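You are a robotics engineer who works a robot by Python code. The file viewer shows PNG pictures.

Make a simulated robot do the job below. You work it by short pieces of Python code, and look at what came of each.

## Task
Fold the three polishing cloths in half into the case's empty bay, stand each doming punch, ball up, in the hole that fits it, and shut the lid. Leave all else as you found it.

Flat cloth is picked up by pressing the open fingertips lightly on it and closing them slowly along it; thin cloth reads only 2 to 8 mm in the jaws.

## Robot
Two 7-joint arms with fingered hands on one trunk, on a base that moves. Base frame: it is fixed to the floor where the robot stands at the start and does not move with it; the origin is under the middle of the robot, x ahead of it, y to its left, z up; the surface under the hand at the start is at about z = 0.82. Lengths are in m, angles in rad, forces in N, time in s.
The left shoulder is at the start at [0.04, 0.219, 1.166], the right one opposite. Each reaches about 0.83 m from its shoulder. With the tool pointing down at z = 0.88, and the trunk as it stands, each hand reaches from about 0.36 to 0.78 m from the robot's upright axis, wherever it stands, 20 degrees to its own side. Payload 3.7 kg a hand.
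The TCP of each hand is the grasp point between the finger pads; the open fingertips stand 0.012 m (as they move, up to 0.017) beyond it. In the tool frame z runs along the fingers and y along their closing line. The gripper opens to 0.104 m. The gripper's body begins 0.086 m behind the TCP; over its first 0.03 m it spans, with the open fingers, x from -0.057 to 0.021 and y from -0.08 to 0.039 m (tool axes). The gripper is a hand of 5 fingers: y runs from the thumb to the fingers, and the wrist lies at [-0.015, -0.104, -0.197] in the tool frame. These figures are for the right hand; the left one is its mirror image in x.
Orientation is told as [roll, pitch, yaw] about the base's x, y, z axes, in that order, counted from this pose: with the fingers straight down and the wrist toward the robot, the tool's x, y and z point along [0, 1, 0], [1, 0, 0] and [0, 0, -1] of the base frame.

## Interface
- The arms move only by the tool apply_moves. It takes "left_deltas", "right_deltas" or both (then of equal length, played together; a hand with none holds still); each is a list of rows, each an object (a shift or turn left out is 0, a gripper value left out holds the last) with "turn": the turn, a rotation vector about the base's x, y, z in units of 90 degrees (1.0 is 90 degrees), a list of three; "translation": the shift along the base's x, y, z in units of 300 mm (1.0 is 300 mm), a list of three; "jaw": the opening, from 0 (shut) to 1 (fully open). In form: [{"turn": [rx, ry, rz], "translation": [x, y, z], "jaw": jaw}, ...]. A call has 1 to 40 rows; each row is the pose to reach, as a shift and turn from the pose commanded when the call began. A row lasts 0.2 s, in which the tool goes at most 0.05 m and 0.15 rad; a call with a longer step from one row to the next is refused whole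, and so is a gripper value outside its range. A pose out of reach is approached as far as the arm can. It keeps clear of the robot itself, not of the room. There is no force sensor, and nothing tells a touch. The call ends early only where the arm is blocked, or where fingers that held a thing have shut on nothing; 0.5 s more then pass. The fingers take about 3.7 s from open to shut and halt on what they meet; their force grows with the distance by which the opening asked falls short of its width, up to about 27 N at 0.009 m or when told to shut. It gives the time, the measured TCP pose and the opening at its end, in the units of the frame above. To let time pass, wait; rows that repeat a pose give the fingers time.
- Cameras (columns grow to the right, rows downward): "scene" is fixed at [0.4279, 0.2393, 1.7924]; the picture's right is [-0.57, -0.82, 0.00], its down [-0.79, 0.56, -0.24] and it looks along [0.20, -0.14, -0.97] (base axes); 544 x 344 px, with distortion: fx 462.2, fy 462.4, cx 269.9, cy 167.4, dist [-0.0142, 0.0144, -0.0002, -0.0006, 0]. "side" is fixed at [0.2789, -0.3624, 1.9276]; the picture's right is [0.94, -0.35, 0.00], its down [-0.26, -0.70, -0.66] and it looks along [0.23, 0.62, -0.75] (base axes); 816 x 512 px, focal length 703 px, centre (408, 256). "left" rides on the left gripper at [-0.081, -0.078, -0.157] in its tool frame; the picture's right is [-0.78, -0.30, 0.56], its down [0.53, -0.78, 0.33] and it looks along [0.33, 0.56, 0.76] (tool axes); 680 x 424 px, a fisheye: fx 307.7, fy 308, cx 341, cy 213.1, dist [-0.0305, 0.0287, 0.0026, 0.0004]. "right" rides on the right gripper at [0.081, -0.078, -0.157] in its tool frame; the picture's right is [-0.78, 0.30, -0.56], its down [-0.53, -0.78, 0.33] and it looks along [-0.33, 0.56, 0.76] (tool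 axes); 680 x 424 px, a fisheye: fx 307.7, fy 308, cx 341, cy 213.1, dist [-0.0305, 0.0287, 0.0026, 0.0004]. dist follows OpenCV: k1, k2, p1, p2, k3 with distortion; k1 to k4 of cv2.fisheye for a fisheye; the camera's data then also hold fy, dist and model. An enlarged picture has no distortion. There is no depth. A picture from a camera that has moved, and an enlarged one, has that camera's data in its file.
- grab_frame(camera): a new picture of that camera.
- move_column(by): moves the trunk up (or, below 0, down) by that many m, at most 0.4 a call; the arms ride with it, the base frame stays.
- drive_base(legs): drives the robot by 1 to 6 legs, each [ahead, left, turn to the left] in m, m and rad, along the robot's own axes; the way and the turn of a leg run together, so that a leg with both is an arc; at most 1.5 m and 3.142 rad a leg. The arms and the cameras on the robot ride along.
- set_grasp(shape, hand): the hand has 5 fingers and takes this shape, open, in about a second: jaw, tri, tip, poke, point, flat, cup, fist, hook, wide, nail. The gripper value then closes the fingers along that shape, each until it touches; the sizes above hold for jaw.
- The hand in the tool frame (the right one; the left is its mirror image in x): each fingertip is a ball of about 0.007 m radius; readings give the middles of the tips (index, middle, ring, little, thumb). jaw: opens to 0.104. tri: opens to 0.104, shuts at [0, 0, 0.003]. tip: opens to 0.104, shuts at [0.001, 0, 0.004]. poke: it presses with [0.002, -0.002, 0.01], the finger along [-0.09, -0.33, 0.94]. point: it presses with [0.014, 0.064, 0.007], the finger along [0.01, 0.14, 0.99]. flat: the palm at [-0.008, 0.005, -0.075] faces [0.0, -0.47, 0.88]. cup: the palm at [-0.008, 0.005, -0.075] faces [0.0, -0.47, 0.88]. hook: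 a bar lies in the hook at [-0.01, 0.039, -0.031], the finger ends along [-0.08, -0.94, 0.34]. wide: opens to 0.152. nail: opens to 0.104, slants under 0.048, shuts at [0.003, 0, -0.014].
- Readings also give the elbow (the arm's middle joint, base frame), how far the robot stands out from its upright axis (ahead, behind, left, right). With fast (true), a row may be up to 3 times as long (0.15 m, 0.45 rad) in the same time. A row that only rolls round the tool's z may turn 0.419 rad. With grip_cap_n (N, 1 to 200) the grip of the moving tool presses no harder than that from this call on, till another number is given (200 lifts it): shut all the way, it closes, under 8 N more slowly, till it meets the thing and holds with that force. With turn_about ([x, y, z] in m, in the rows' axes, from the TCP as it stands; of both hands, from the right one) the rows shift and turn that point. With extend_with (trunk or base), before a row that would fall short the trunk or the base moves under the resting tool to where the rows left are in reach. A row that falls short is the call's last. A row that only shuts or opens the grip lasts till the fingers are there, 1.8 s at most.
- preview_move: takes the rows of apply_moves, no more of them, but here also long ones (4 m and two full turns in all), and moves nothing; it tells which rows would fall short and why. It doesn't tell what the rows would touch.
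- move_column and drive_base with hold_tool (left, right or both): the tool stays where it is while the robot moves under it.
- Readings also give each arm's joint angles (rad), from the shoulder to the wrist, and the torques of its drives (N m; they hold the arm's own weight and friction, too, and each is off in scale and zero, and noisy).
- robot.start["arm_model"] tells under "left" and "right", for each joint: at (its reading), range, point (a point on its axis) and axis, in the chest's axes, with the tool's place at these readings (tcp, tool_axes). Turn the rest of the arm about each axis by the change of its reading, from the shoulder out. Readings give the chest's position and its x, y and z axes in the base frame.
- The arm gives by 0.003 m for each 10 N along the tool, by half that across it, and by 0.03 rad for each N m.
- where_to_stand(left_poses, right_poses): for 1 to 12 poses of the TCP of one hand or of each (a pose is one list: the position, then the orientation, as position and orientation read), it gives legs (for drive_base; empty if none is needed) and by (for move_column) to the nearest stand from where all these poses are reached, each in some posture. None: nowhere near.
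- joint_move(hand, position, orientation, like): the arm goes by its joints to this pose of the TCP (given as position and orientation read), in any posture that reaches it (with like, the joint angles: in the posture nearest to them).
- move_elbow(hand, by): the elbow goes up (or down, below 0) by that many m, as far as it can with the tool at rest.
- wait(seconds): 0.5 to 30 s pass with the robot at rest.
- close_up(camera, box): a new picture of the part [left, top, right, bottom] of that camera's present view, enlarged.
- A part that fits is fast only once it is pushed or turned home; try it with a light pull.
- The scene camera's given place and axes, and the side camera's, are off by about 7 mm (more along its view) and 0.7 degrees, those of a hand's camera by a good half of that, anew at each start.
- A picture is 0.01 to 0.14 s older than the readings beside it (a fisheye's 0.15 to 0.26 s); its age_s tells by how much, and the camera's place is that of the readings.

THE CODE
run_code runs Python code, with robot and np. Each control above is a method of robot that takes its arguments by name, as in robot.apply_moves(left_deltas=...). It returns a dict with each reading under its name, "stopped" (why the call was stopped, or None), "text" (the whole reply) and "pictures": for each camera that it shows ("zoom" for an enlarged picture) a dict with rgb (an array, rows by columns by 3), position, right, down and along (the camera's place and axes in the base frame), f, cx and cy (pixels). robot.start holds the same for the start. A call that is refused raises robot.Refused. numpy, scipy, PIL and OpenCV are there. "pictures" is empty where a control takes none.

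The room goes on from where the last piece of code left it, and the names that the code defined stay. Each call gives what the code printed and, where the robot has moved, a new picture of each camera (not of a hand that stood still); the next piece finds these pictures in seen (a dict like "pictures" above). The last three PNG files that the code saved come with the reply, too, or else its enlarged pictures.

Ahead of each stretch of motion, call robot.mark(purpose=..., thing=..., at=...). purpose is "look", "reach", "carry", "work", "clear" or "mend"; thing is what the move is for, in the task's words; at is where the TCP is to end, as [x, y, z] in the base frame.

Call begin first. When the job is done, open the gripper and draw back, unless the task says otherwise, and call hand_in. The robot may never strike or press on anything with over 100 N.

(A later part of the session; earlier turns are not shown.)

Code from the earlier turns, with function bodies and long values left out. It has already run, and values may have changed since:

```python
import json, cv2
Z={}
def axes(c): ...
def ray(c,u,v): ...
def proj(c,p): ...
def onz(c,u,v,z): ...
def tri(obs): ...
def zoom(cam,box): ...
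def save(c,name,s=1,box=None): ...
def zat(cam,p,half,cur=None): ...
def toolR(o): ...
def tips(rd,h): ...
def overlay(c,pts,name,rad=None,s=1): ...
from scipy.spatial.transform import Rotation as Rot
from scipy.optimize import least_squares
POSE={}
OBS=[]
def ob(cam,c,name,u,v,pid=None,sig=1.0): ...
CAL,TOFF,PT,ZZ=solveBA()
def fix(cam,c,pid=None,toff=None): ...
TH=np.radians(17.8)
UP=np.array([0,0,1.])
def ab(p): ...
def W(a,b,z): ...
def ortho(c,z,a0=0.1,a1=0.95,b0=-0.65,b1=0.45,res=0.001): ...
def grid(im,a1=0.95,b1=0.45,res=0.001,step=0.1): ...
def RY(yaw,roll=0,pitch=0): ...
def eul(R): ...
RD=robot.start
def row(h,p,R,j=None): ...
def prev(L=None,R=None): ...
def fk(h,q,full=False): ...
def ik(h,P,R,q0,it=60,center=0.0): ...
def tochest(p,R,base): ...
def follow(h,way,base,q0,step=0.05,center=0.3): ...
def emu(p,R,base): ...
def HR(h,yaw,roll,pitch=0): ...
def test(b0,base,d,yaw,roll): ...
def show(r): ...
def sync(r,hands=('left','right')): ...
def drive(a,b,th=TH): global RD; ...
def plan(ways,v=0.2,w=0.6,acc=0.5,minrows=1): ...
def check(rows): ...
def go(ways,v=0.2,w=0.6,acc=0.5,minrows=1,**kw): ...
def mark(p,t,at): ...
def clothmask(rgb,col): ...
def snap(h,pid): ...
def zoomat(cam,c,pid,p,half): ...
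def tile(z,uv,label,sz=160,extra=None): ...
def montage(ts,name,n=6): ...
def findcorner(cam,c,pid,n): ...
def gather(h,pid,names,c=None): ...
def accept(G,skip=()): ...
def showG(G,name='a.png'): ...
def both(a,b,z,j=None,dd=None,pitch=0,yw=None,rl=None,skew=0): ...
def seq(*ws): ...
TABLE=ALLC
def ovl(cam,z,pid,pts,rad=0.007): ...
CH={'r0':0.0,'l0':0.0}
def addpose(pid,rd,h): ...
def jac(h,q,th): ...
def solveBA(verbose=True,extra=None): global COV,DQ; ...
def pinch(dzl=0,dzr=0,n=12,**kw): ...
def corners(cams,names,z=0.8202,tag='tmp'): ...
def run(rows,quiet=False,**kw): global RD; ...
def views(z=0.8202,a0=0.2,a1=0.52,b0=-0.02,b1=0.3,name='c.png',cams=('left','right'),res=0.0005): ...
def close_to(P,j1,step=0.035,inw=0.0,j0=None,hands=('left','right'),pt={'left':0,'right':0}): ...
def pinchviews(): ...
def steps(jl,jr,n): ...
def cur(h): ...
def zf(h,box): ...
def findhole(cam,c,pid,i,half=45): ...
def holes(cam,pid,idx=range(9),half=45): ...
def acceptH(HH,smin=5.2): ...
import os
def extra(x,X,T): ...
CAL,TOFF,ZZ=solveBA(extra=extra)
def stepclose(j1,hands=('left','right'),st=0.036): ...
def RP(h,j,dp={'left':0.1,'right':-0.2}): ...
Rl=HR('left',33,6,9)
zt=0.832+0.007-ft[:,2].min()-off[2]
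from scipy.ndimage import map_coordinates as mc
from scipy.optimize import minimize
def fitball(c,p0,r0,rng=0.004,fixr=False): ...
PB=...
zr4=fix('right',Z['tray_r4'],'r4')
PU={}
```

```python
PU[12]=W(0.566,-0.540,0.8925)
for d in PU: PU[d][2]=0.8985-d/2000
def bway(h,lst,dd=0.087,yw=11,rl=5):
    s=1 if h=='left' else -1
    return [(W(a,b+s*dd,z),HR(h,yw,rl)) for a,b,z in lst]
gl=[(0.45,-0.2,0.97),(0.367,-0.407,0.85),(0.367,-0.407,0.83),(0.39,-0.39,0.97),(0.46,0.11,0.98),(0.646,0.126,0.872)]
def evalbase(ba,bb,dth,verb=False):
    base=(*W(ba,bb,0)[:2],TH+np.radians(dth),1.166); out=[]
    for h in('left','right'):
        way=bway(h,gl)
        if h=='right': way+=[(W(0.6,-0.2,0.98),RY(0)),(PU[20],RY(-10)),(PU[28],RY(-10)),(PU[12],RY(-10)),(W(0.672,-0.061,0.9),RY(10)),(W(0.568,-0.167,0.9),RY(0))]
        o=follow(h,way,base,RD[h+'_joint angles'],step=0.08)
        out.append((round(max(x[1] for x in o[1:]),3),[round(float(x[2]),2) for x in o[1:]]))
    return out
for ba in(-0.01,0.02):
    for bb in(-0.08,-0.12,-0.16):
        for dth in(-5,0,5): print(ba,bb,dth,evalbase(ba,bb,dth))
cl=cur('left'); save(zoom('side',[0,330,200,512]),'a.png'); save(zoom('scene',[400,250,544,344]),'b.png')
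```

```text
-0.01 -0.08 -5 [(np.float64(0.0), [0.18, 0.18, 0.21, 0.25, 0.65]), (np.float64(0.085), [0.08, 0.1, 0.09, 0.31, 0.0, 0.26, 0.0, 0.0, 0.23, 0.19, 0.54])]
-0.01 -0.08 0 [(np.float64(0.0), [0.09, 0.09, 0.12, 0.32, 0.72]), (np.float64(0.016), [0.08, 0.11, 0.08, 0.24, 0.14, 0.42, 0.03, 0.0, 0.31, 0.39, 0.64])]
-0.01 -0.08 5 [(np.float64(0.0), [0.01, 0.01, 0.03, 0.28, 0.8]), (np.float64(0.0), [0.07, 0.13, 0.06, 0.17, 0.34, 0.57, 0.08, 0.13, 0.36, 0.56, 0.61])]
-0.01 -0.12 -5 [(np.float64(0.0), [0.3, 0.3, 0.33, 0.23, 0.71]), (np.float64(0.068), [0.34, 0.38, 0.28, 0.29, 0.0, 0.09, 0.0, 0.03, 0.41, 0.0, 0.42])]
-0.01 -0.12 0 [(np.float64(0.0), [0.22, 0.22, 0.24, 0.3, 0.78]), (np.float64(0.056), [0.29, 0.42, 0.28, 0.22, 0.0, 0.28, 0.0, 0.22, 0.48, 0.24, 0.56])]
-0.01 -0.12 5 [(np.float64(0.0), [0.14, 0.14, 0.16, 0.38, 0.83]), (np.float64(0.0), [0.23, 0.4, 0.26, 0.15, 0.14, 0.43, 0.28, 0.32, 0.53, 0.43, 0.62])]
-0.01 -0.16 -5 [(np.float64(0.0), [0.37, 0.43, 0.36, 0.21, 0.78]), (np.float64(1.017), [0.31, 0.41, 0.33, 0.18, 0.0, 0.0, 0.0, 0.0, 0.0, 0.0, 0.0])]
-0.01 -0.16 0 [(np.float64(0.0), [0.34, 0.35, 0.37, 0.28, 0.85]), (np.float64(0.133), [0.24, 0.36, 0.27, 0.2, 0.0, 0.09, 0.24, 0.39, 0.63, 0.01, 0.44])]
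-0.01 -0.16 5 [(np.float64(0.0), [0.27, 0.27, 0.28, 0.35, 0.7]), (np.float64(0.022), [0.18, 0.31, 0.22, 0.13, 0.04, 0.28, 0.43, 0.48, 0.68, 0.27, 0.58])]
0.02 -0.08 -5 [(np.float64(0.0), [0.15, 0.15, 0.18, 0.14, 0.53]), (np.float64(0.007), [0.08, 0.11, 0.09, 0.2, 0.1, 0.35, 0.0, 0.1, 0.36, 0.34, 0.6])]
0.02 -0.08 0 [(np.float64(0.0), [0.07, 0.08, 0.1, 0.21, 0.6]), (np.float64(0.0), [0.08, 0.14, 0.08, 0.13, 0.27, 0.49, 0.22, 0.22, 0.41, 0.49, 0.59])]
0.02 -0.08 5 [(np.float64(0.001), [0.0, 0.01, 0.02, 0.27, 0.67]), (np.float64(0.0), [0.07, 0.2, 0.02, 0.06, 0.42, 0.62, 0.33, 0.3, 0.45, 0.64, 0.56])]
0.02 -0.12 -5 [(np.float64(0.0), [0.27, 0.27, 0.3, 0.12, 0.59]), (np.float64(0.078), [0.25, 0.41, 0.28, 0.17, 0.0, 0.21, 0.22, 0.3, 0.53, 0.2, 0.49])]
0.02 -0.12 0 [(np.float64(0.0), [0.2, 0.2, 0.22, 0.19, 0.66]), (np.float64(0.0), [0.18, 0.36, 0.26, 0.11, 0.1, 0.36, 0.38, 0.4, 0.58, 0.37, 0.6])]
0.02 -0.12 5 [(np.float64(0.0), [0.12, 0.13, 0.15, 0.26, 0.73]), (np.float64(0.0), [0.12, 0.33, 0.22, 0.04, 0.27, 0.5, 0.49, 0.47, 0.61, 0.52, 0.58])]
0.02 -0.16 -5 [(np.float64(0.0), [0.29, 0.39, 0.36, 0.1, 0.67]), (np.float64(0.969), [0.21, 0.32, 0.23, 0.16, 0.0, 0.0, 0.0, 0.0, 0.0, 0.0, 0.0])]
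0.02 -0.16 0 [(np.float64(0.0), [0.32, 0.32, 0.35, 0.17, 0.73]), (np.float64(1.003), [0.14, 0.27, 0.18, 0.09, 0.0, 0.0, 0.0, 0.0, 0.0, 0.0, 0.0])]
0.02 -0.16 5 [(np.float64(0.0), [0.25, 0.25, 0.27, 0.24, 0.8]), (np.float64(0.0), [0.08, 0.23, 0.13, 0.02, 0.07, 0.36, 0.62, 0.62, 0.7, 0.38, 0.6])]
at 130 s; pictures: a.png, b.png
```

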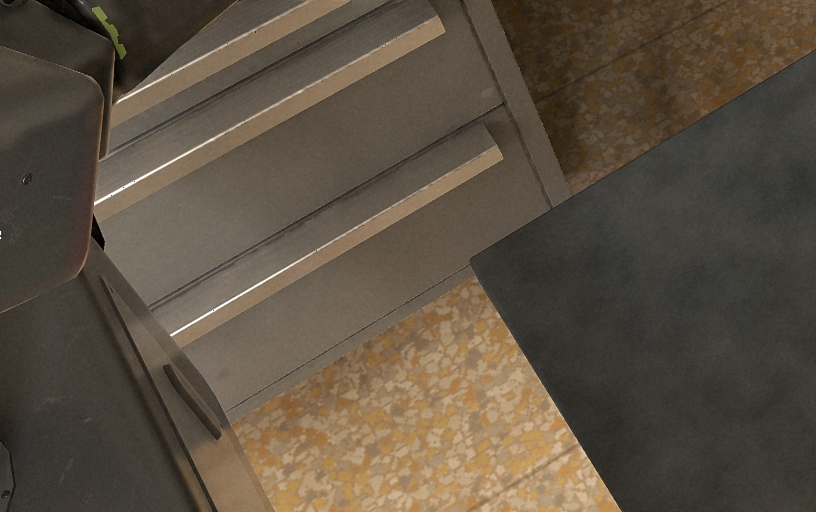

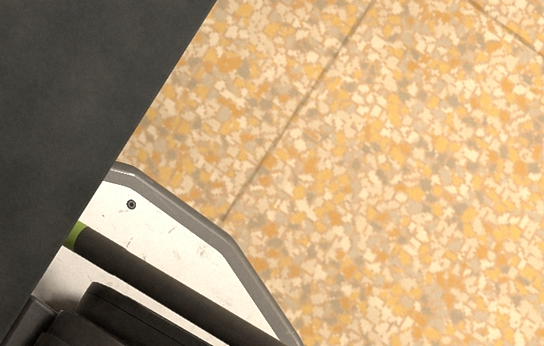

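```python
Dc=cur('side'); Sc=cur('scene')
for z in(0.85,1.0,1.15): print(z,ab(onz(Dc,70,490,z)),ab(onz(Dc,38,425,z)))
def emu2(p,R,base):
    x,y,th=base[:3]; x0,y0,t0=RD['robot x, y, heading']; Rz=Rot.from_euler('z',t0-th).as_matrix()
    return Rz@(np.array(p)-[x,y,0])+[x0,y0,0],Rz@R
def testbase(ba,bb,dth):
    base=(*W(ba,bb,0)[:2],TH+np.radians(dth))
    gl=[(0.45,-0.25,0.96),(0.37,-0.39,0.9),(0.367,-0.407,0.83),(0.367,-0.407,0.87),(0.40,-0.39,0.96),(0.45,-0.2,0.98),(0.47,0.11,0.98),(0.57,0.126,0.92),(0.646,0.126,0.872),(0.655,0.126,0.92),(0.58,0.12,0.965)]
    L=[emu2(*x,base) for x in bway('left',gl)]; Rr=[emu2(*x,base) for x in bway('right',gl)]
    ex=[(W(0.6,-0.3,0.98),RY(0)),(PU[20],RY(-10)),(PU[28],RY(-10)),(PU[12],RY(-10)),(W(0.6,-0.3,0.98),RY(0)),(W(0.672,-0.061,0.9),RY(10)),(W(0.568,-0.167,0.9),RY(0))]
    Rr+=[emu2(*x,base) for x in ex]; L+=[L[-1]]*len(ex)
    t=prev(L,Rr); print(ba,bb,dth,'\n'.join(l for l in t.split('\n') if 'fingertips' not in l))
for b_ in((0.01,-0.115,3),(0.0,-0.125,5),(0.02,-0.12,2),(0.0,-0.1,2)): testbase(*b_)
```

```text
0.85 [0.0289 0.2591 0.85  ] [0.0287 0.4024 0.85  ]
1.0 [0.0471 0.1631 1.    ] [0.0469 0.2864 1.    ]
1.15 [0.0653 0.0672 1.15  ] [0.0651 0.1704 1.15  ]
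0.01 -0.115 3 every row is in reach
0.0 -0.125 5 every row is in reach
0.02 -0.12 2 every row is in reach
0.0 -0.1 2 every row is in reach
at 130 s; pictures: scene, side
```

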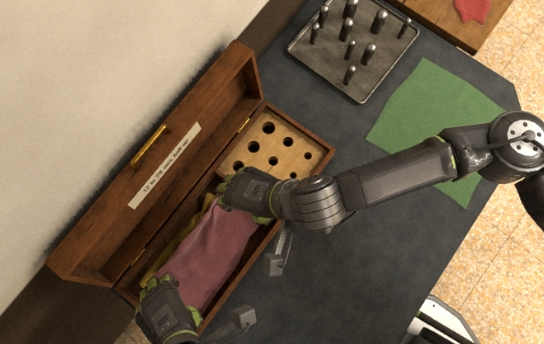

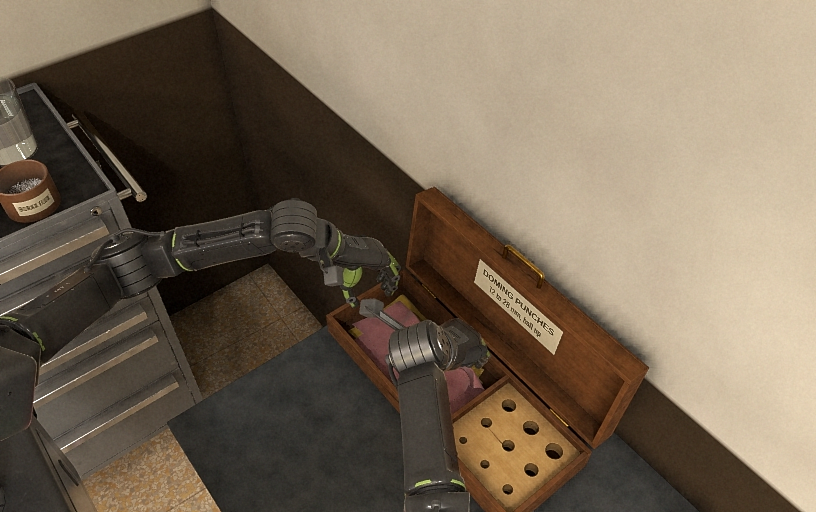

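```python
mark('reach','green polishing cloth',W(0.367,-0.407,0.85))
r=drive(0.015,-0.12,TH+np.radians(3))
YW,RL=11,4.5
go(seq(both(0.50,-0.17,0.965,0.58,dd=0.09),both(0.395,-0.37,0.915,0.7,dd=0.089),both(0.367,-0.407,0.862,0.75,dd=0.088),both(0.367,-0.407,0.848,0.75,dd=0.088)),v=0.2)
views(0.8207,0.2,0.52,-0.57,-0.25,cams=('left','right','scene'))
```

```text
t=132.1 stop=None base=[0.0551, -0.1111, 0.37] chest=[0.0542, -0.1075, 1.1662]
 left: ab=[0.6211 0.0649 0.964 ] d=[0. 0. 0.] dR=[0. 0. 0.] open=0.0464 q=[1.154, 0.562, -0.922, 1.492, 0.895, -1.33, 0.562] tq=[17.15, 1.12, 7.65, 1.56, -0.45, 0.71, 0.07]
 right: ab=[ 0.6365 -0.113   0.9645] d=[0. 0. 0.] dR=[0. 0. 0.] open=0.0452 q=[1.543, 0.365, -1.543, 1.356, -2.049, 1.093, -2.204] tq=[19.53, 1.91, 6.37, 0.77, -0.9, -0.61, 0.02]
t=136.4 stop=None base=[0.0551, -0.1111, 0.37] chest=[0.0524, -0.1119, 1.1668]
 left: ab=[ 0.3673 -0.3183  0.8478] d=[ 0.2752  0.6879 -0.2   ] dR=[ 0.11 -0.16  0.13] open=0.076 q=[1.089, -0.237, -1.614, 1.625, 0.454, -1.602, 1.587] tq=[12.2, -4.81, 7.39, 1.34, -0.78, 0.18, 0.0]
 right: ab=[ 0.3673 -0.4941  0.8485] d=[0.3263 0.855  0.5   ] dR=[-0.02 -0.14  0.19] open=0.0788 q=[1.307, 1.803, -1.826, 2.201, -2.11, 0.501, -2.609] tq=[4.4, 4.84, 5.42, 1.76, -0.25, -0.67, 0.01]
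at 136 s; pictures: scene, right, left, side, c.png
```

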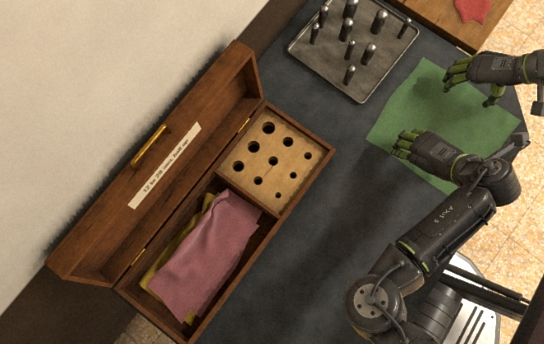

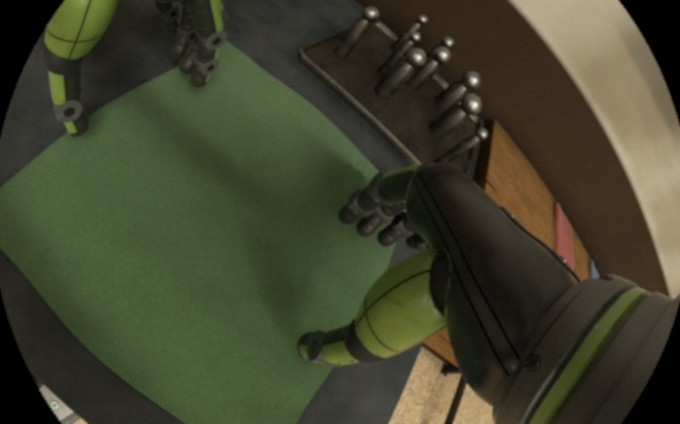

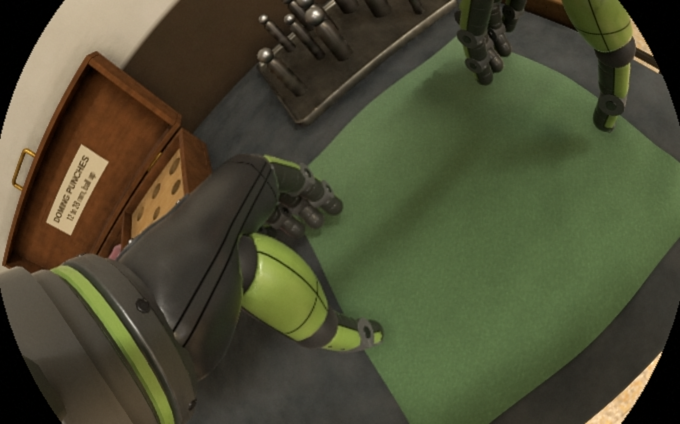

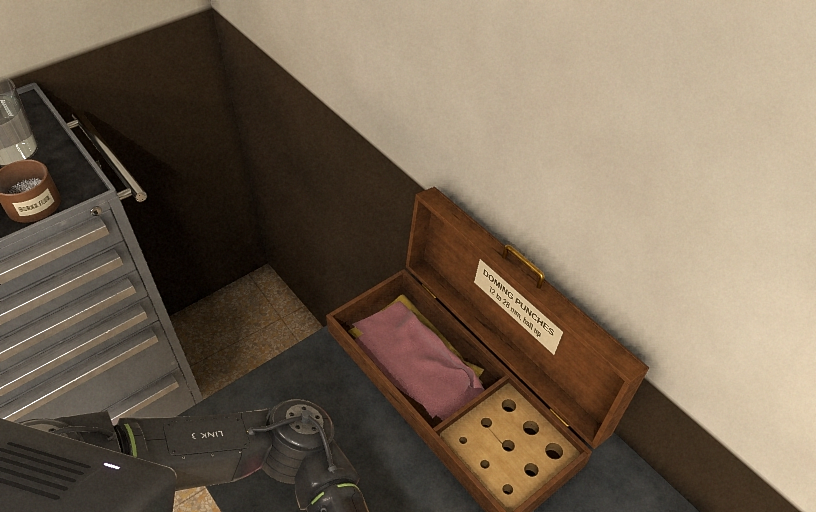

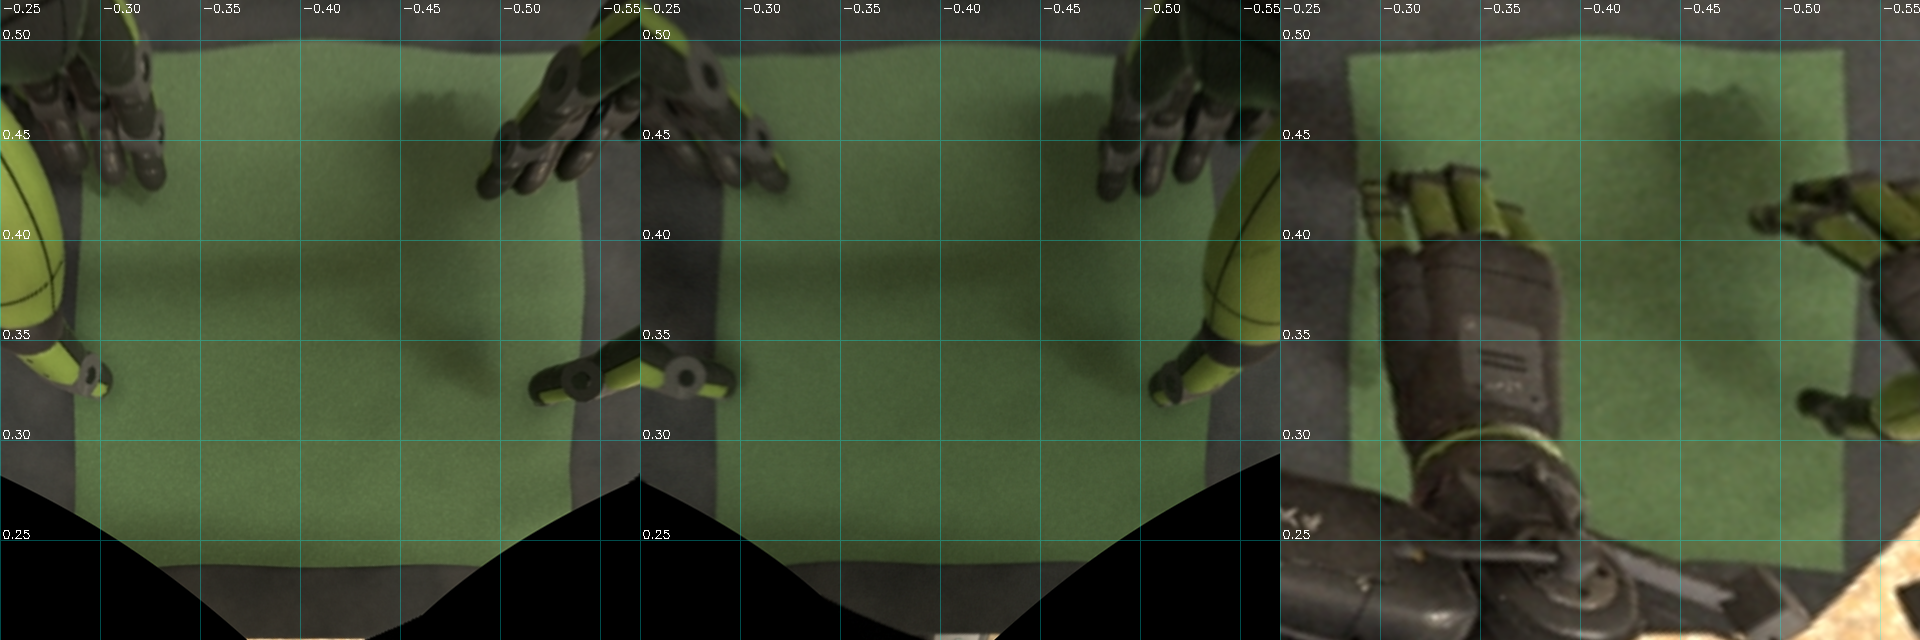

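```python
def stand(pid): 
    h=CH[pid]; return 0 if h<0.1 else (1 if h<0.34 else 2)
BASEP={0:np.zeros(3),1:np.array([-0.0484,0.0366,0]),2:np.array([0.0551,-0.1111,0])}
def jacb(p,st):
    d=np.array(p)-BASEP[st]; J=np.zeros((6,3)); J[0,0]=J[1,1]=1; J[0,2]=-d[1]; J[1,2]=d[0]; J[5,2]=1; return J
def solveBA(verbose=True,extra=None):
    global DQ,COV,DB
    names=sorted({o[2] for o in OBS if not o[2].startswith('tip:')}); pids=sorted({o[1] for o in OBS if o[1]}|{o[2].split(':')[1] for o in OBS if o[2].startswith('tip:')})
    cams=['scene','side','left','right']; ni={n:i for i,n in enumerate(names)}; pi={n:i for i,n in enumerate(pids)}
    o0=44+6*len(pids); x0=np.zeros(o0+3*len(names)+3)
    for n in names: x0[o0+3*ni[n]:o0+3*ni[n]+3]=PT[n]
    x0[-3:]=[0.8985,0.8207,0.8536]; x0[:24]=np.concatenate([CAL[c] for c in cams]); x0[24:38]=np.r_[DQ['left'],DQ['right']]
    Js=np.array([jac(POSE[p][0],POSE[p][3],CH[p]) for p in pids]); hi=np.array([0 if POSE[p][0]=='left' else 1 for p in pids])
    si=np.array([stand(p) for p in pids]); Jb=np.array([jacb(POSE[p][1],stand(p)) for p in pids])
    PP=np.array([POSE[p][1] for p in pids]+[np.zeros(3)]); PR=np.array([POSE[p][2] for p in pids]+[np.eye(3)])
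    k=np.array([cams.index(o[0]) for o in OBS]); j=np.array([pi[o[1]] if o[1] else len(pids) for o in OBS])
    ol=np.einsum('nji,nj->ni',PR[j],np.array([o[3] for o in OBS])-PP[j]); dl=np.einsum('nji,nj->ni',PR[j],np.array([o[4] for o in OBS])); sg=np.array([o[5] for o in OBS])
    ist=np.array([o[2].startswith('tip:') for o in OBS]); tj=np.array([pi[o[2].split(':')[1]] if t else 0 for o,t in zip(OBS,ist)])
    tl=np.array([POSE[o[2].split(':')[1]][4][int(o[2].split(':')[2])] if t else np.zeros(3) for o,t in zip(OBS,ist)]); xi=np.array([0 if t else ni[o[2]] for o,t in zip(OBS,ist)])
    tb=[ni[n] for n in TABLE if n in ni]; hb=[ni[f'h{i}'] for i in range(9)]; bn=[n for n in names if n.startswith('ball')]; bb=[ni[n] for n in bn]; br=np.array([int(n[4:])/2000 for n in bn])
    def unpack(x):
        C=x[:24].reshape(4,6); dq=x[24:38].reshape(2,7); db=np.vstack([np.zeros(3),x[38:44].reshape(2,3)]); T0=x[44:o0].reshape(-1,6); X=x[o0:-3].reshape(-1,3)
        return C,dq,db,T0,T0+np.einsum('nij,nj->ni',Js,dq[hi])+np.einsum('nij,nj->ni',Jb,db[si]),X
    def res(x,parts=False):
        C,dq,db,T0,T,X=unpack(x); T=np.vstack([T,np.zeros(6)])
        CR=Rot.from_rotvec(C[:,3:]).as_matrix(); RR=Rot.from_rotvec(T[:,3:]).as_matrix()@PR; pp=PP+T[:,:3]
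        o2=pp[j]+np.einsum('nij,nj->ni',RR[j],ol+C[k,:3]); d2=np.einsum('nij,nj->ni',RR[j]@CR[k],dl)
        Xp=np.where(ist[:,None],pp[tj]+np.einsum('nij,nj->ni',RR[tj],tl),X[xi])
        e=Xp-o2; e/=np.linalg.norm(e,axis=1)[:,None]; r=(e-d2)/sg[:,None]
        if parts: return r
        pr=[(C/np.array([[.006]*3+[.009]*3]*2+[[.003]*3+[.005]*3]*2)).ravel(),dq.ravel()/0.005,(db[1:]/np.array([.004,.004,.006])).ravel(),(T0/np.array([.0006]*3+[.0015]*3)).ravel(),(X[tb,2]-x[-2])/0.0005,(X[hb,2]-x[-1])/0.0001,(X[bb,2]+br-x[-3])/0.0001,[(x[-2]-0.822)/0.008],(X[:,2]-0.85)/1.0]
        if extra: pr.append(extra(x,{n:X[ni[n]] for n in names},{n:T[pi[n]] for n in pids}))
        return np.concatenate([r.ravel()]+pr)
    s=least_squares(res,x0,loss='soft_l1',f_scale=2,x_scale=0.01,max_nfev=30)
    x=s.x; C,dq,db,T0,T,X=unpack(x); DQ={'left':dq[0],'right':dq[1]}; DB=db; COV=np.linalg.inv(s.jac.T@s.jac)
    if verbose:
        print('cost',round(s.cost,1),'n',len(OBS),'top,table,plate',x[-3:],np.sqrt(np.diag(COV))[-3:])
        for kk in range(4): print(cams[kk],C[kk])
        print('dq',dq,'db',db)
        for jj in range(len(pids)): print(pids[jj],ab(T[jj,:3])*1000,ab(T[jj,3:]),'res',(T0[jj,:3]*1000).round(1))
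        for o,r in zip(OBS,res(x,True)):
            if np.linalg.norm(r)>3.5: print('bad',o[:3],np.linalg.norm(r).round(1))
    PT.update({n:X[ni[n]] for n in names})
    return dict(zip(cams,C)),{n:T[pi[n]] for n in pids},x[-3:]
DB=np.zeros((3,3))
def model_off(pid):
    h,p,R,q,_=POSE[pid]; return jac(h,q,CH[pid])@DQ[h]+jacb(p,stand(pid))@DB[stand(pid)]
def cur(h):
    if h in('left','right'):
        pid='t'+h[0]; c=snap(h,pid); TOFF[pid]=model_off(pid); return fix(h,c,pid)
    return fix(h,robot.grab_frame(camera=h)['pictures'][h])
def zf(h,box):
    if h in('left','right'):
        pid='t'+h[0]; addpose(pid,RD,h); TOFF[pid]=model_off(pid); return fix(h,zoom(h,box),pid)
    return fix(h,zoom(h,box))
def views(z=0.8207,a0=0.2,a1=0.52,b0=-0.02,b1=0.3,name='c.png',cams=('left','right'),res=0.0005):
    save(np.hstack([grid(ortho(cur(h),z,a0,a1,b0,b1,res),a1,b1,res,0.05) for h in cams]),name)
for d in PU: PT[f'ball{d}']=PU[d].copy()
def balls(cam,pid,ds,rng=0.006,half=30):
    if pid: c=snap(cam,pid); TOFF[pid]=model_off(pid)
    else: c=robot.grab_frame(camera=cam)['pictures'][cam]
    out=[]
    for d in ds:
        z=zoomat(cam,c,pid,PT[f'ball{d}'],half)
        if z is None: continue
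        zf_=fix(cam,z,pid); f=fitball(zf_,PT[f'ball{d}'],d/2000,rng,fixr=True); im=dict(rgb=z['rgb'].copy())
        for y,x in zip(*f['pix']): 
            if 0<=y<im['rgb'].shape[0]-1 and 0<=x<im['rgb'].shape[1]-1: im['rgb'][int(round(y)),int(round(x))]=(0,255,255)
        out.append(dict(cam=cam,pid=pid,d=d,z=z,uv=f['uv'],s=f['s'],tile=tile(im,f['uv'],f"{pid or cam} {d} {f['s']:.1f}")))
    return out
BB=balls('right','r5',PU)+balls('left','l5',PU)+balls('scene',None,PU,0.002,12)
montage([x['tile'] for x in BB],'a.png',9)
G=gather('right','r5',['g_fl'])+gather('left','l5',['g_fr'])+gather('scene',None,['g_fl','g_fr','g_nr']); showG(G,'b.png')
```

```text
at 136 s; pictures: a.png, b.png
```

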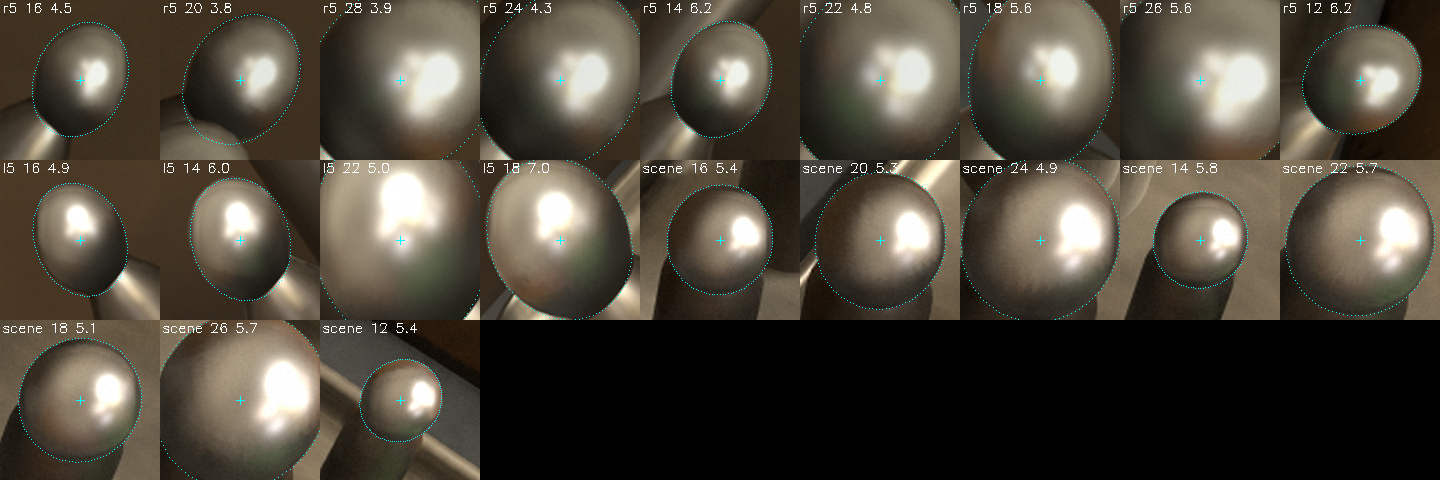

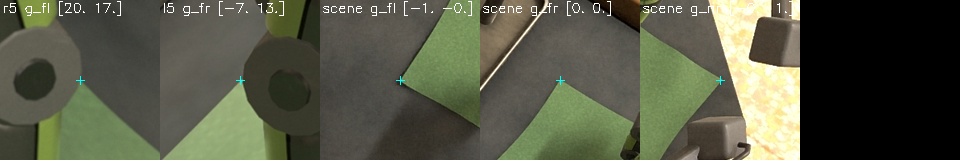

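```python
for x in BB: ob(x['cam'],x['z'],f"ball{x['d']}",*x['uv'],x['pid'],sig=1.5)
accept([g for g in G if g[0]=='scene'])
for d,(a,b) in PB.items():
    if b:
        f=fitball(zr4,PU[d],d/2000,0.001,fixr=True); ob('right',Z['tray_r4'],f'ball{d}',*f['uv'],'r4',1.5)
f=fitball(Z['tray_b'],PU[28],0.014,0.001,fixr=True)
def extra(x,X,T): return np.array([((0.8287+T['l2'][2])-(0.8324+T['r2'][2]))/0.0005,((0.8292+T['l4'][2])-(0.8324+T['r2'][2]))/0.0005,((0.8320+T['r4'][2])-(0.8324+T['r2'][2]))/0.0005])
CAL,TOFF,ZZ=solveBA(False,extra)
HH=holes('left','l5',[0,1,2,3,4,5]); 
Z['a']=zoom('right',[50,20,250,150]); Z['b']=zoom('left',[450,20,650,150])
CAL,TOFF,ZZ=solveBA(True,extra)
save(np.hstack([ovl('right',Z['a'],'r5',tips(RD,'left')+TOFF['l5'][:3]),ovl('left',Z['b'],'l5',tips(RD,'right')+TOFF['r5'][:3])]),'c.png'); os.remove('t.png')
montage([x['tile'] for x in HH],'a.png',9)
views(0.8207,0.2,0.52,-0.57,-0.25,name='b.png')
```

```text
l5 0 [-1.7 -1. ] 28.6 4.31
l5 1 [-1.7 -1. ] 26.7 4.13
l5 2 [-2.3 -1.5] 24.7 3.94
l5 3 [-1.7 -1. ] 22.8 4.84
l5 4 [-1.7 -1.1] 20.8 4.51
l5 5 [-2.  -1.4] 19.2 1.68
cost 67.7 n 249 top,table,plate [0.8984 0.8214 0.8546] [0.0015 0.0015 0.0015]
scene [ 0.0033 -0.0005  0.0021 -0.0104  0.0017 -0.0083]
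side [ 0.0019  0.0054 -0.0055  0.001  -0.0046  0.0008]
left [ 0.0018 -0.0037 -0.0021  0.0039  0.0056  0.0082]
right [ 0.0005  0.0031 -0.0001 -0.0029 -0.0009 -0.0026]
dq [[ 0.0111  0.0054 -0.0073  0.0093 -0.0009 -0.0043 -0.0019]
 [ 0.003   0.0051 -0.0047  0.0021 -0.0027 -0.0013  0.0011]] db [[ 0.      0.      0.    ]
 [ 0.0005  0.      0.0003]
 [ 0.0006  0.0014 -0.0002]]
l0 [-3.0558  0.7063 -0.1241] [ 0.0079 -0.0001 -0.0029] res [-0.3 -0.  -0. ]
l1 [-2.5659 -0.277  -0.1108] [ 0.0076  0.0021 -0.0029] res [-0.1 -0.   0. ]
l2 [ 0.071  -0.4624  3.1684] [ 0.0083 -0.0082 -0.0086] res [ 0.3 -0.3  0.1]
l3 [1.1118 1.4123 6.3498] [ 0.0119 -0.0115 -0.0057] res [-0.   0.1  0. ]
l4 [1.5559 2.2425 2.8533] [ 0.0082 -0.0131 -0.006 ] res [-0.1  0.2 -0. ]
l5 [3.0435 4.3723 1.3149] [ 0.01   -0.0138 -0.0061] res [ 0.1  0.  -0.1]
r0 [ 0.8288 -2.5078 -0.02  ] [-0.003  -0.0037 -0.0051] res [ 0.2 -0.  -0.1]
r1 [ 1.8128 -2.2038  0.0086] [-0.0017 -0.0042 -0.0039] res [ 0.  -0.1 -0. ]
r2 [ 1.4816 -2.199  -0.3396] [-0.0022 -0.0031 -0.002 ] res [ 0.   0.2 -0. ]
r3 [ 1.977  -3.5622  0.6526] [-0.0051 -0.0047 -0.0028] res [ 0.1 -0.1  0.1]
r4 [-0.4512 -1.529  -0.0575] [-0.0016 -0.0003 -0.0018] res [-0.2 -0.  -0.1]
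r5 [-0.3075  0.3151  0.12  ] [ 0.0002 -0.0014 -0.0029] res [-0.   0.   0.2]
at 136 s; pictures: c.png, a.png, b.png
```

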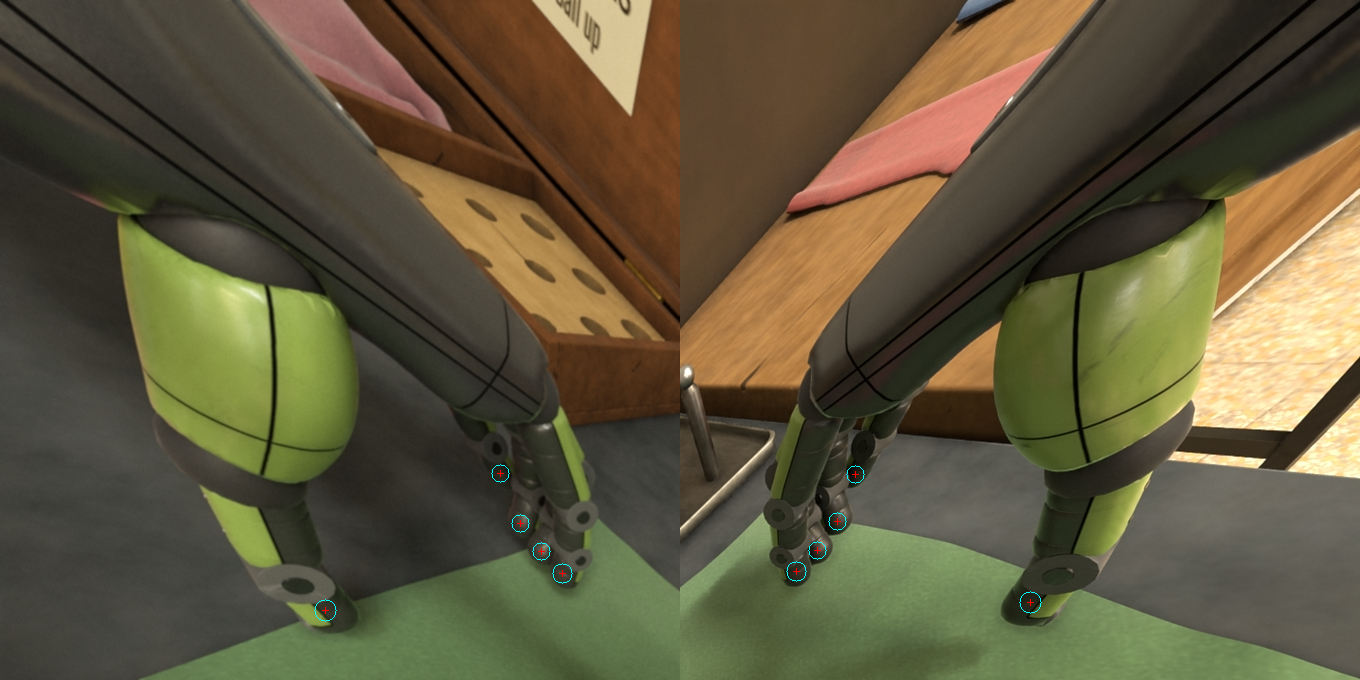

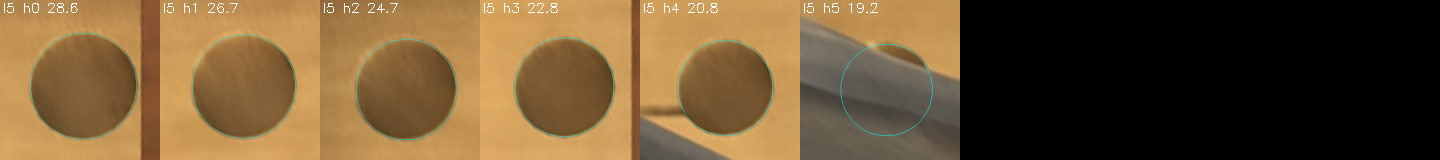

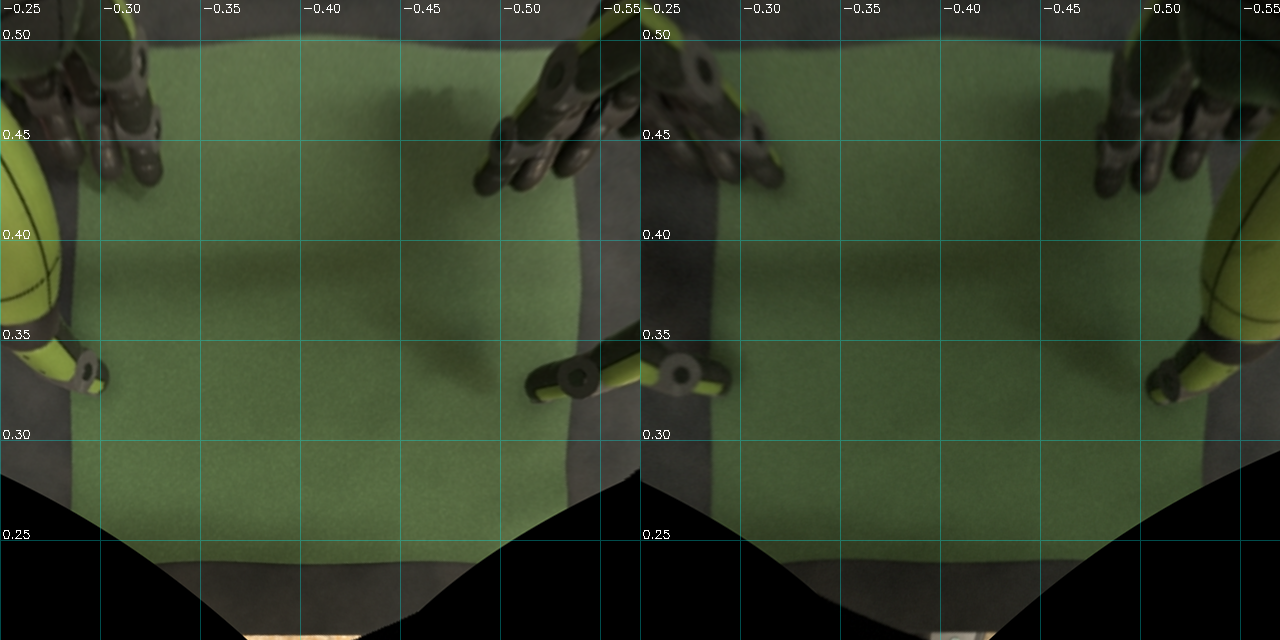

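```python
for x in HH[:5]: ob(x['cam'],x['z'],f"h{x['i']}",*x['uv'],x['pid'],sig=1.5)
mark('reach','green polishing cloth',W(0.363,-0.41,0.83))
P1={'left':W(0.359,-0.328,0.8294),'right':W(0.3635,-0.496,0.8309)}
def RP(h,j):
    t=1-j/0.7
    return HR('left',YW,4.5,0.6+0.6*t) if h=='left' else HR('right',YW,4,0.05+0.3*t)
go({h:[(P1[h]+UP*0.008,RP(h,0.69),0.69),(P1[h],RP(h,0.69),0.69)] for h in P1},v=0.04)
print(RD['left_fingertips'],RD['right_fingertips'])
pinchviews()
```

```text
t=138.1 stop=None base=[0.0551, -0.1111, 0.37] chest=[0.0518, -0.1119, 1.1665]
 left: ab=[ 0.3596 -0.3278  0.8313] d=[0.6009 0.1787 1.9   ] dR=[ 0.17 -0.19 -0.04] open=0.0704 q=[1.004, -0.264, -1.602, 1.574, 0.382, -1.599, 1.546] tq=[10.6, -5.21, 5.86, 1.47, -0.48, -0.03, 0.07]
 right: ab=[ 0.3631 -0.4951  0.832 ] d=[-0.3691  0.8914  1.1   ] dR=[ 0.37 -0.05  0.31] open=0.0688 q=[1.299, 1.787, -1.881, 2.182, -2.201, 0.45, -2.548] tq=[4.16, 6.07, 4.87, 1.85, -0.27, -0.61, -0.02]
[[-0.0059, 0.0432, 0.0035], [0.0114, 0.0436, 0.0033], [0.0277, 0.043, 0.0001], [0.0429, 0.044, -0.0133], [0.0, -0.0434, 0.0033]] [[0.007, 0.0422, 0.0043], [-0.0108, 0.0421, 0.0041], [-0.0278, 0.0431, 0.0], [-0.0423, 0.0442, -0.0128], [0.0001, -0.0436, 0.0029]]
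at 138 s; pictures: scene, right, left, side, a.png, b.png
```

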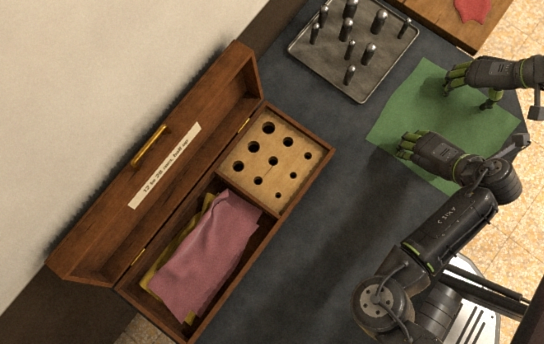

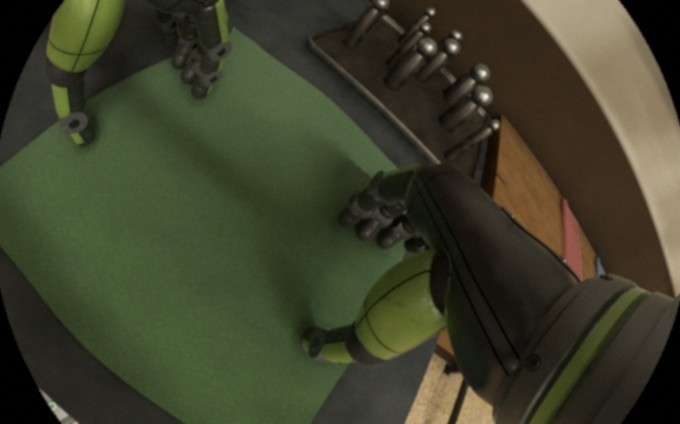

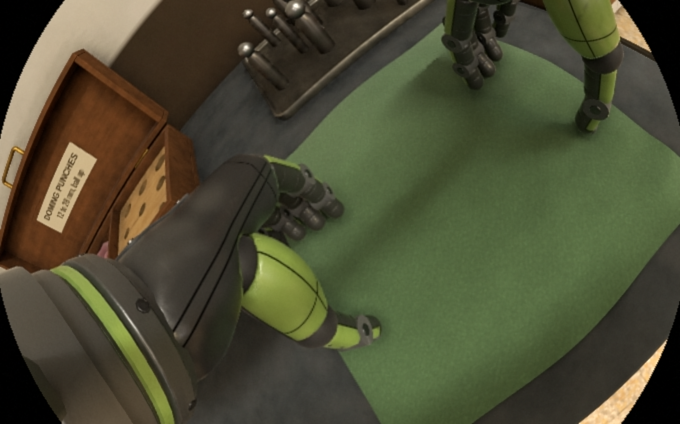

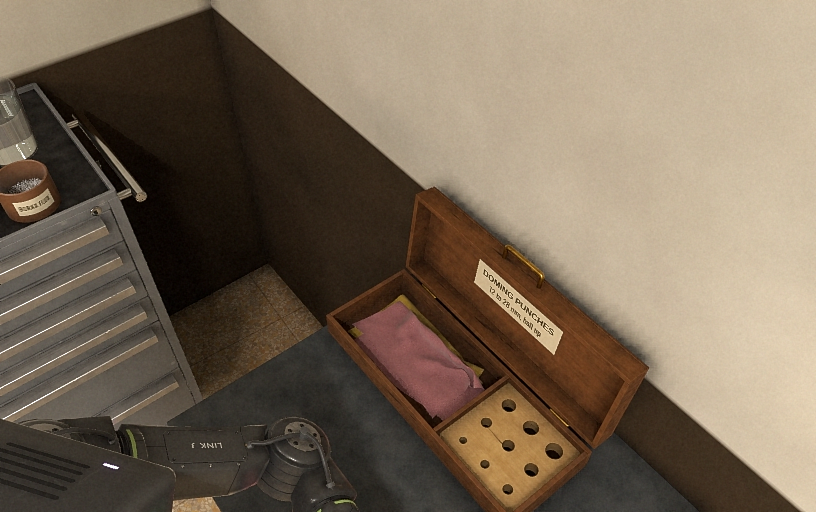

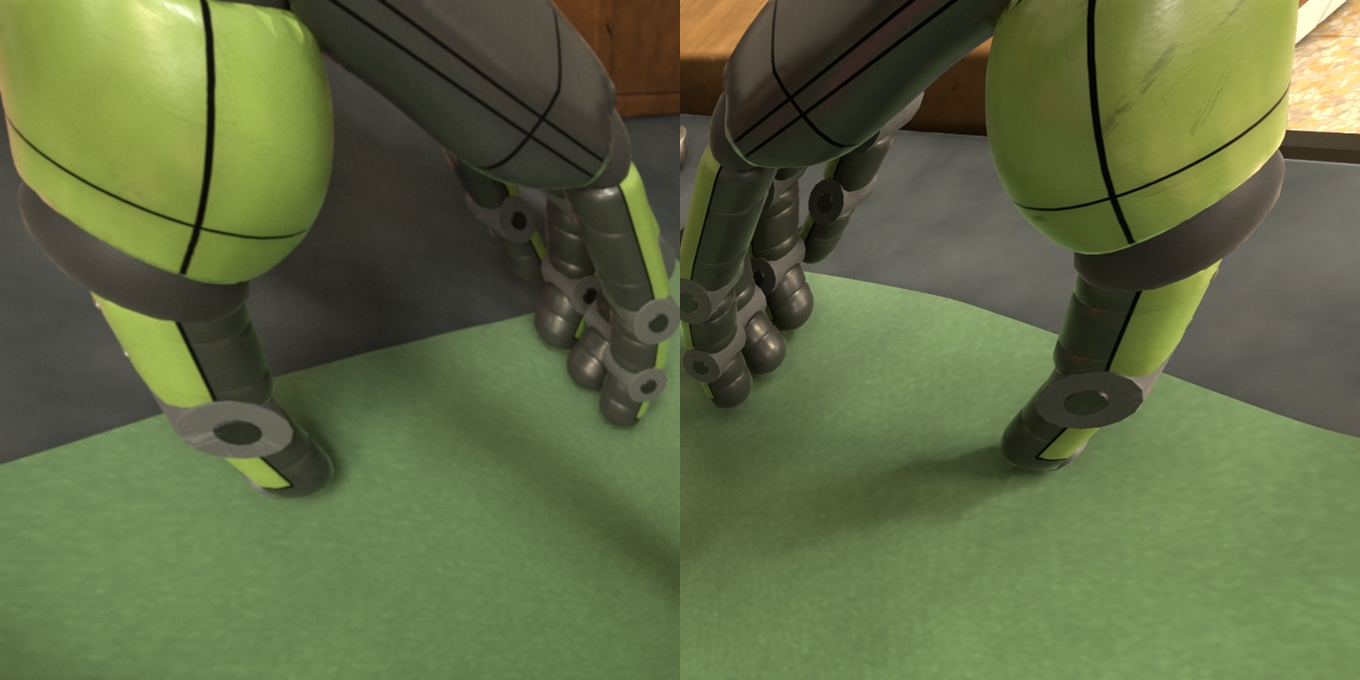

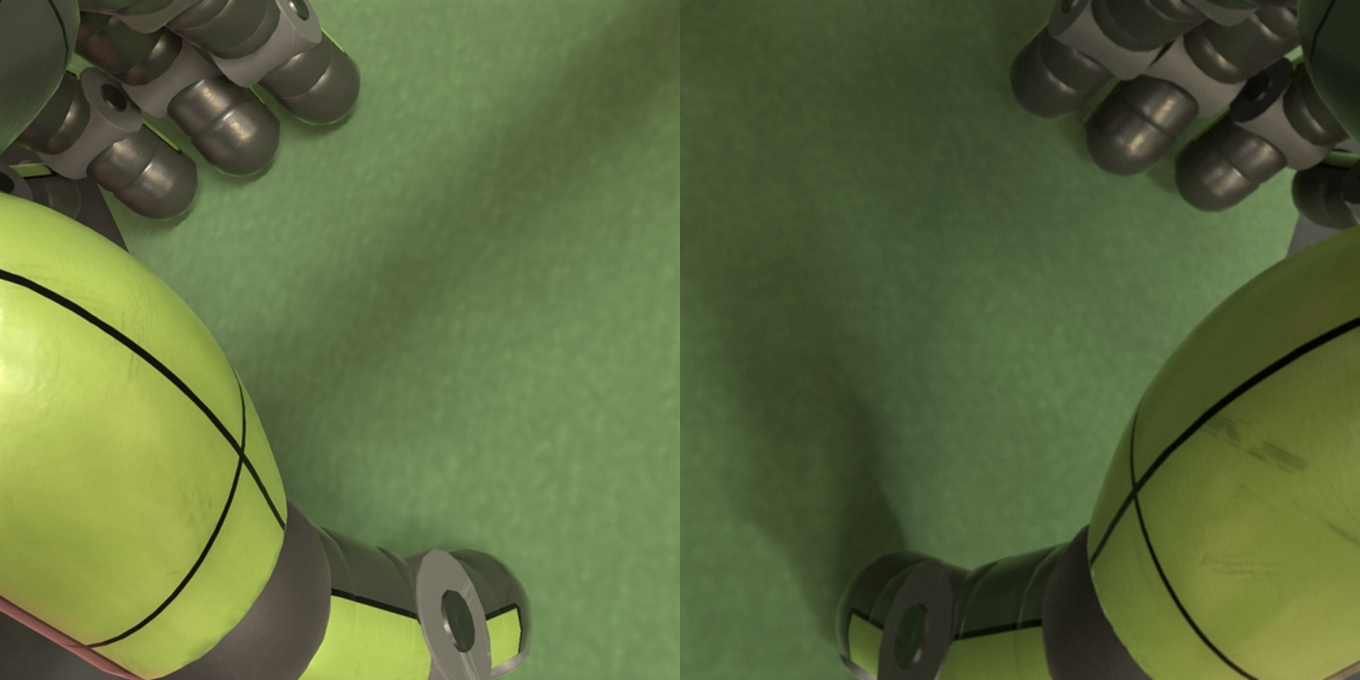

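```python
mark('work','green polishing cloth',W(0.363,-0.41,0.83))
P1['right']=P1['right']-UP*0.0005; P1['left']=P1['left']+UP*0.0002
stepclose(0.0)
print(RD['left_fingertips'],RD['right_fingertips'])
pinchviews(); views(0.8214,0.2,0.52,-0.57,-0.25)
```

```text
t=145.9 stop=None base=[0.0551, -0.1111, 0.37] chest=[0.0521, -0.1121, 1.1664]
 left: ab=[ 0.359  -0.3289  0.8302] d=[ 0.0436 -0.9027  0.6   ] dR=[ 0.   -0.23 -0.1 ] open=0.0064 q=[1.004, -0.264, -1.599, 1.571, 0.391, -1.593, 1.543] tq=[10.88, -4.37, 6.27, 1.07, -0.7, -0.54, -0.17]
 right: ab=[ 0.3631 -0.4937  0.8313] d=[-0.4477  2.282   0.9   ] dR=[ 0.37 -0.06 -0.21] open=0.0032 q=[1.304, 1.782, -1.885, 2.189, -2.22, 0.466, -2.519] tq=[4.55, 6.36, 5.02, 0.0, -1.06, -0.26, -0.1]
[[-0.002, 0.0111, 0.0029], [0.0115, 0.0081, 0.0025], [0.027, 0.007, -0.0002], [0.0433, 0.0084, -0.0125], [-0.0003, -0.0012, 0.0004]] [[0.0016, 0.0093, 0.0044], [-0.0106, 0.0084, 0.0024], [-0.0274, 0.0056, 0.0008], [-0.0426, 0.0067, -0.0122], [-0.0024, -0.0019, 0.0011]]
at 147 s; pictures: scene, right, left, side, a.png, b.png, c.png
```

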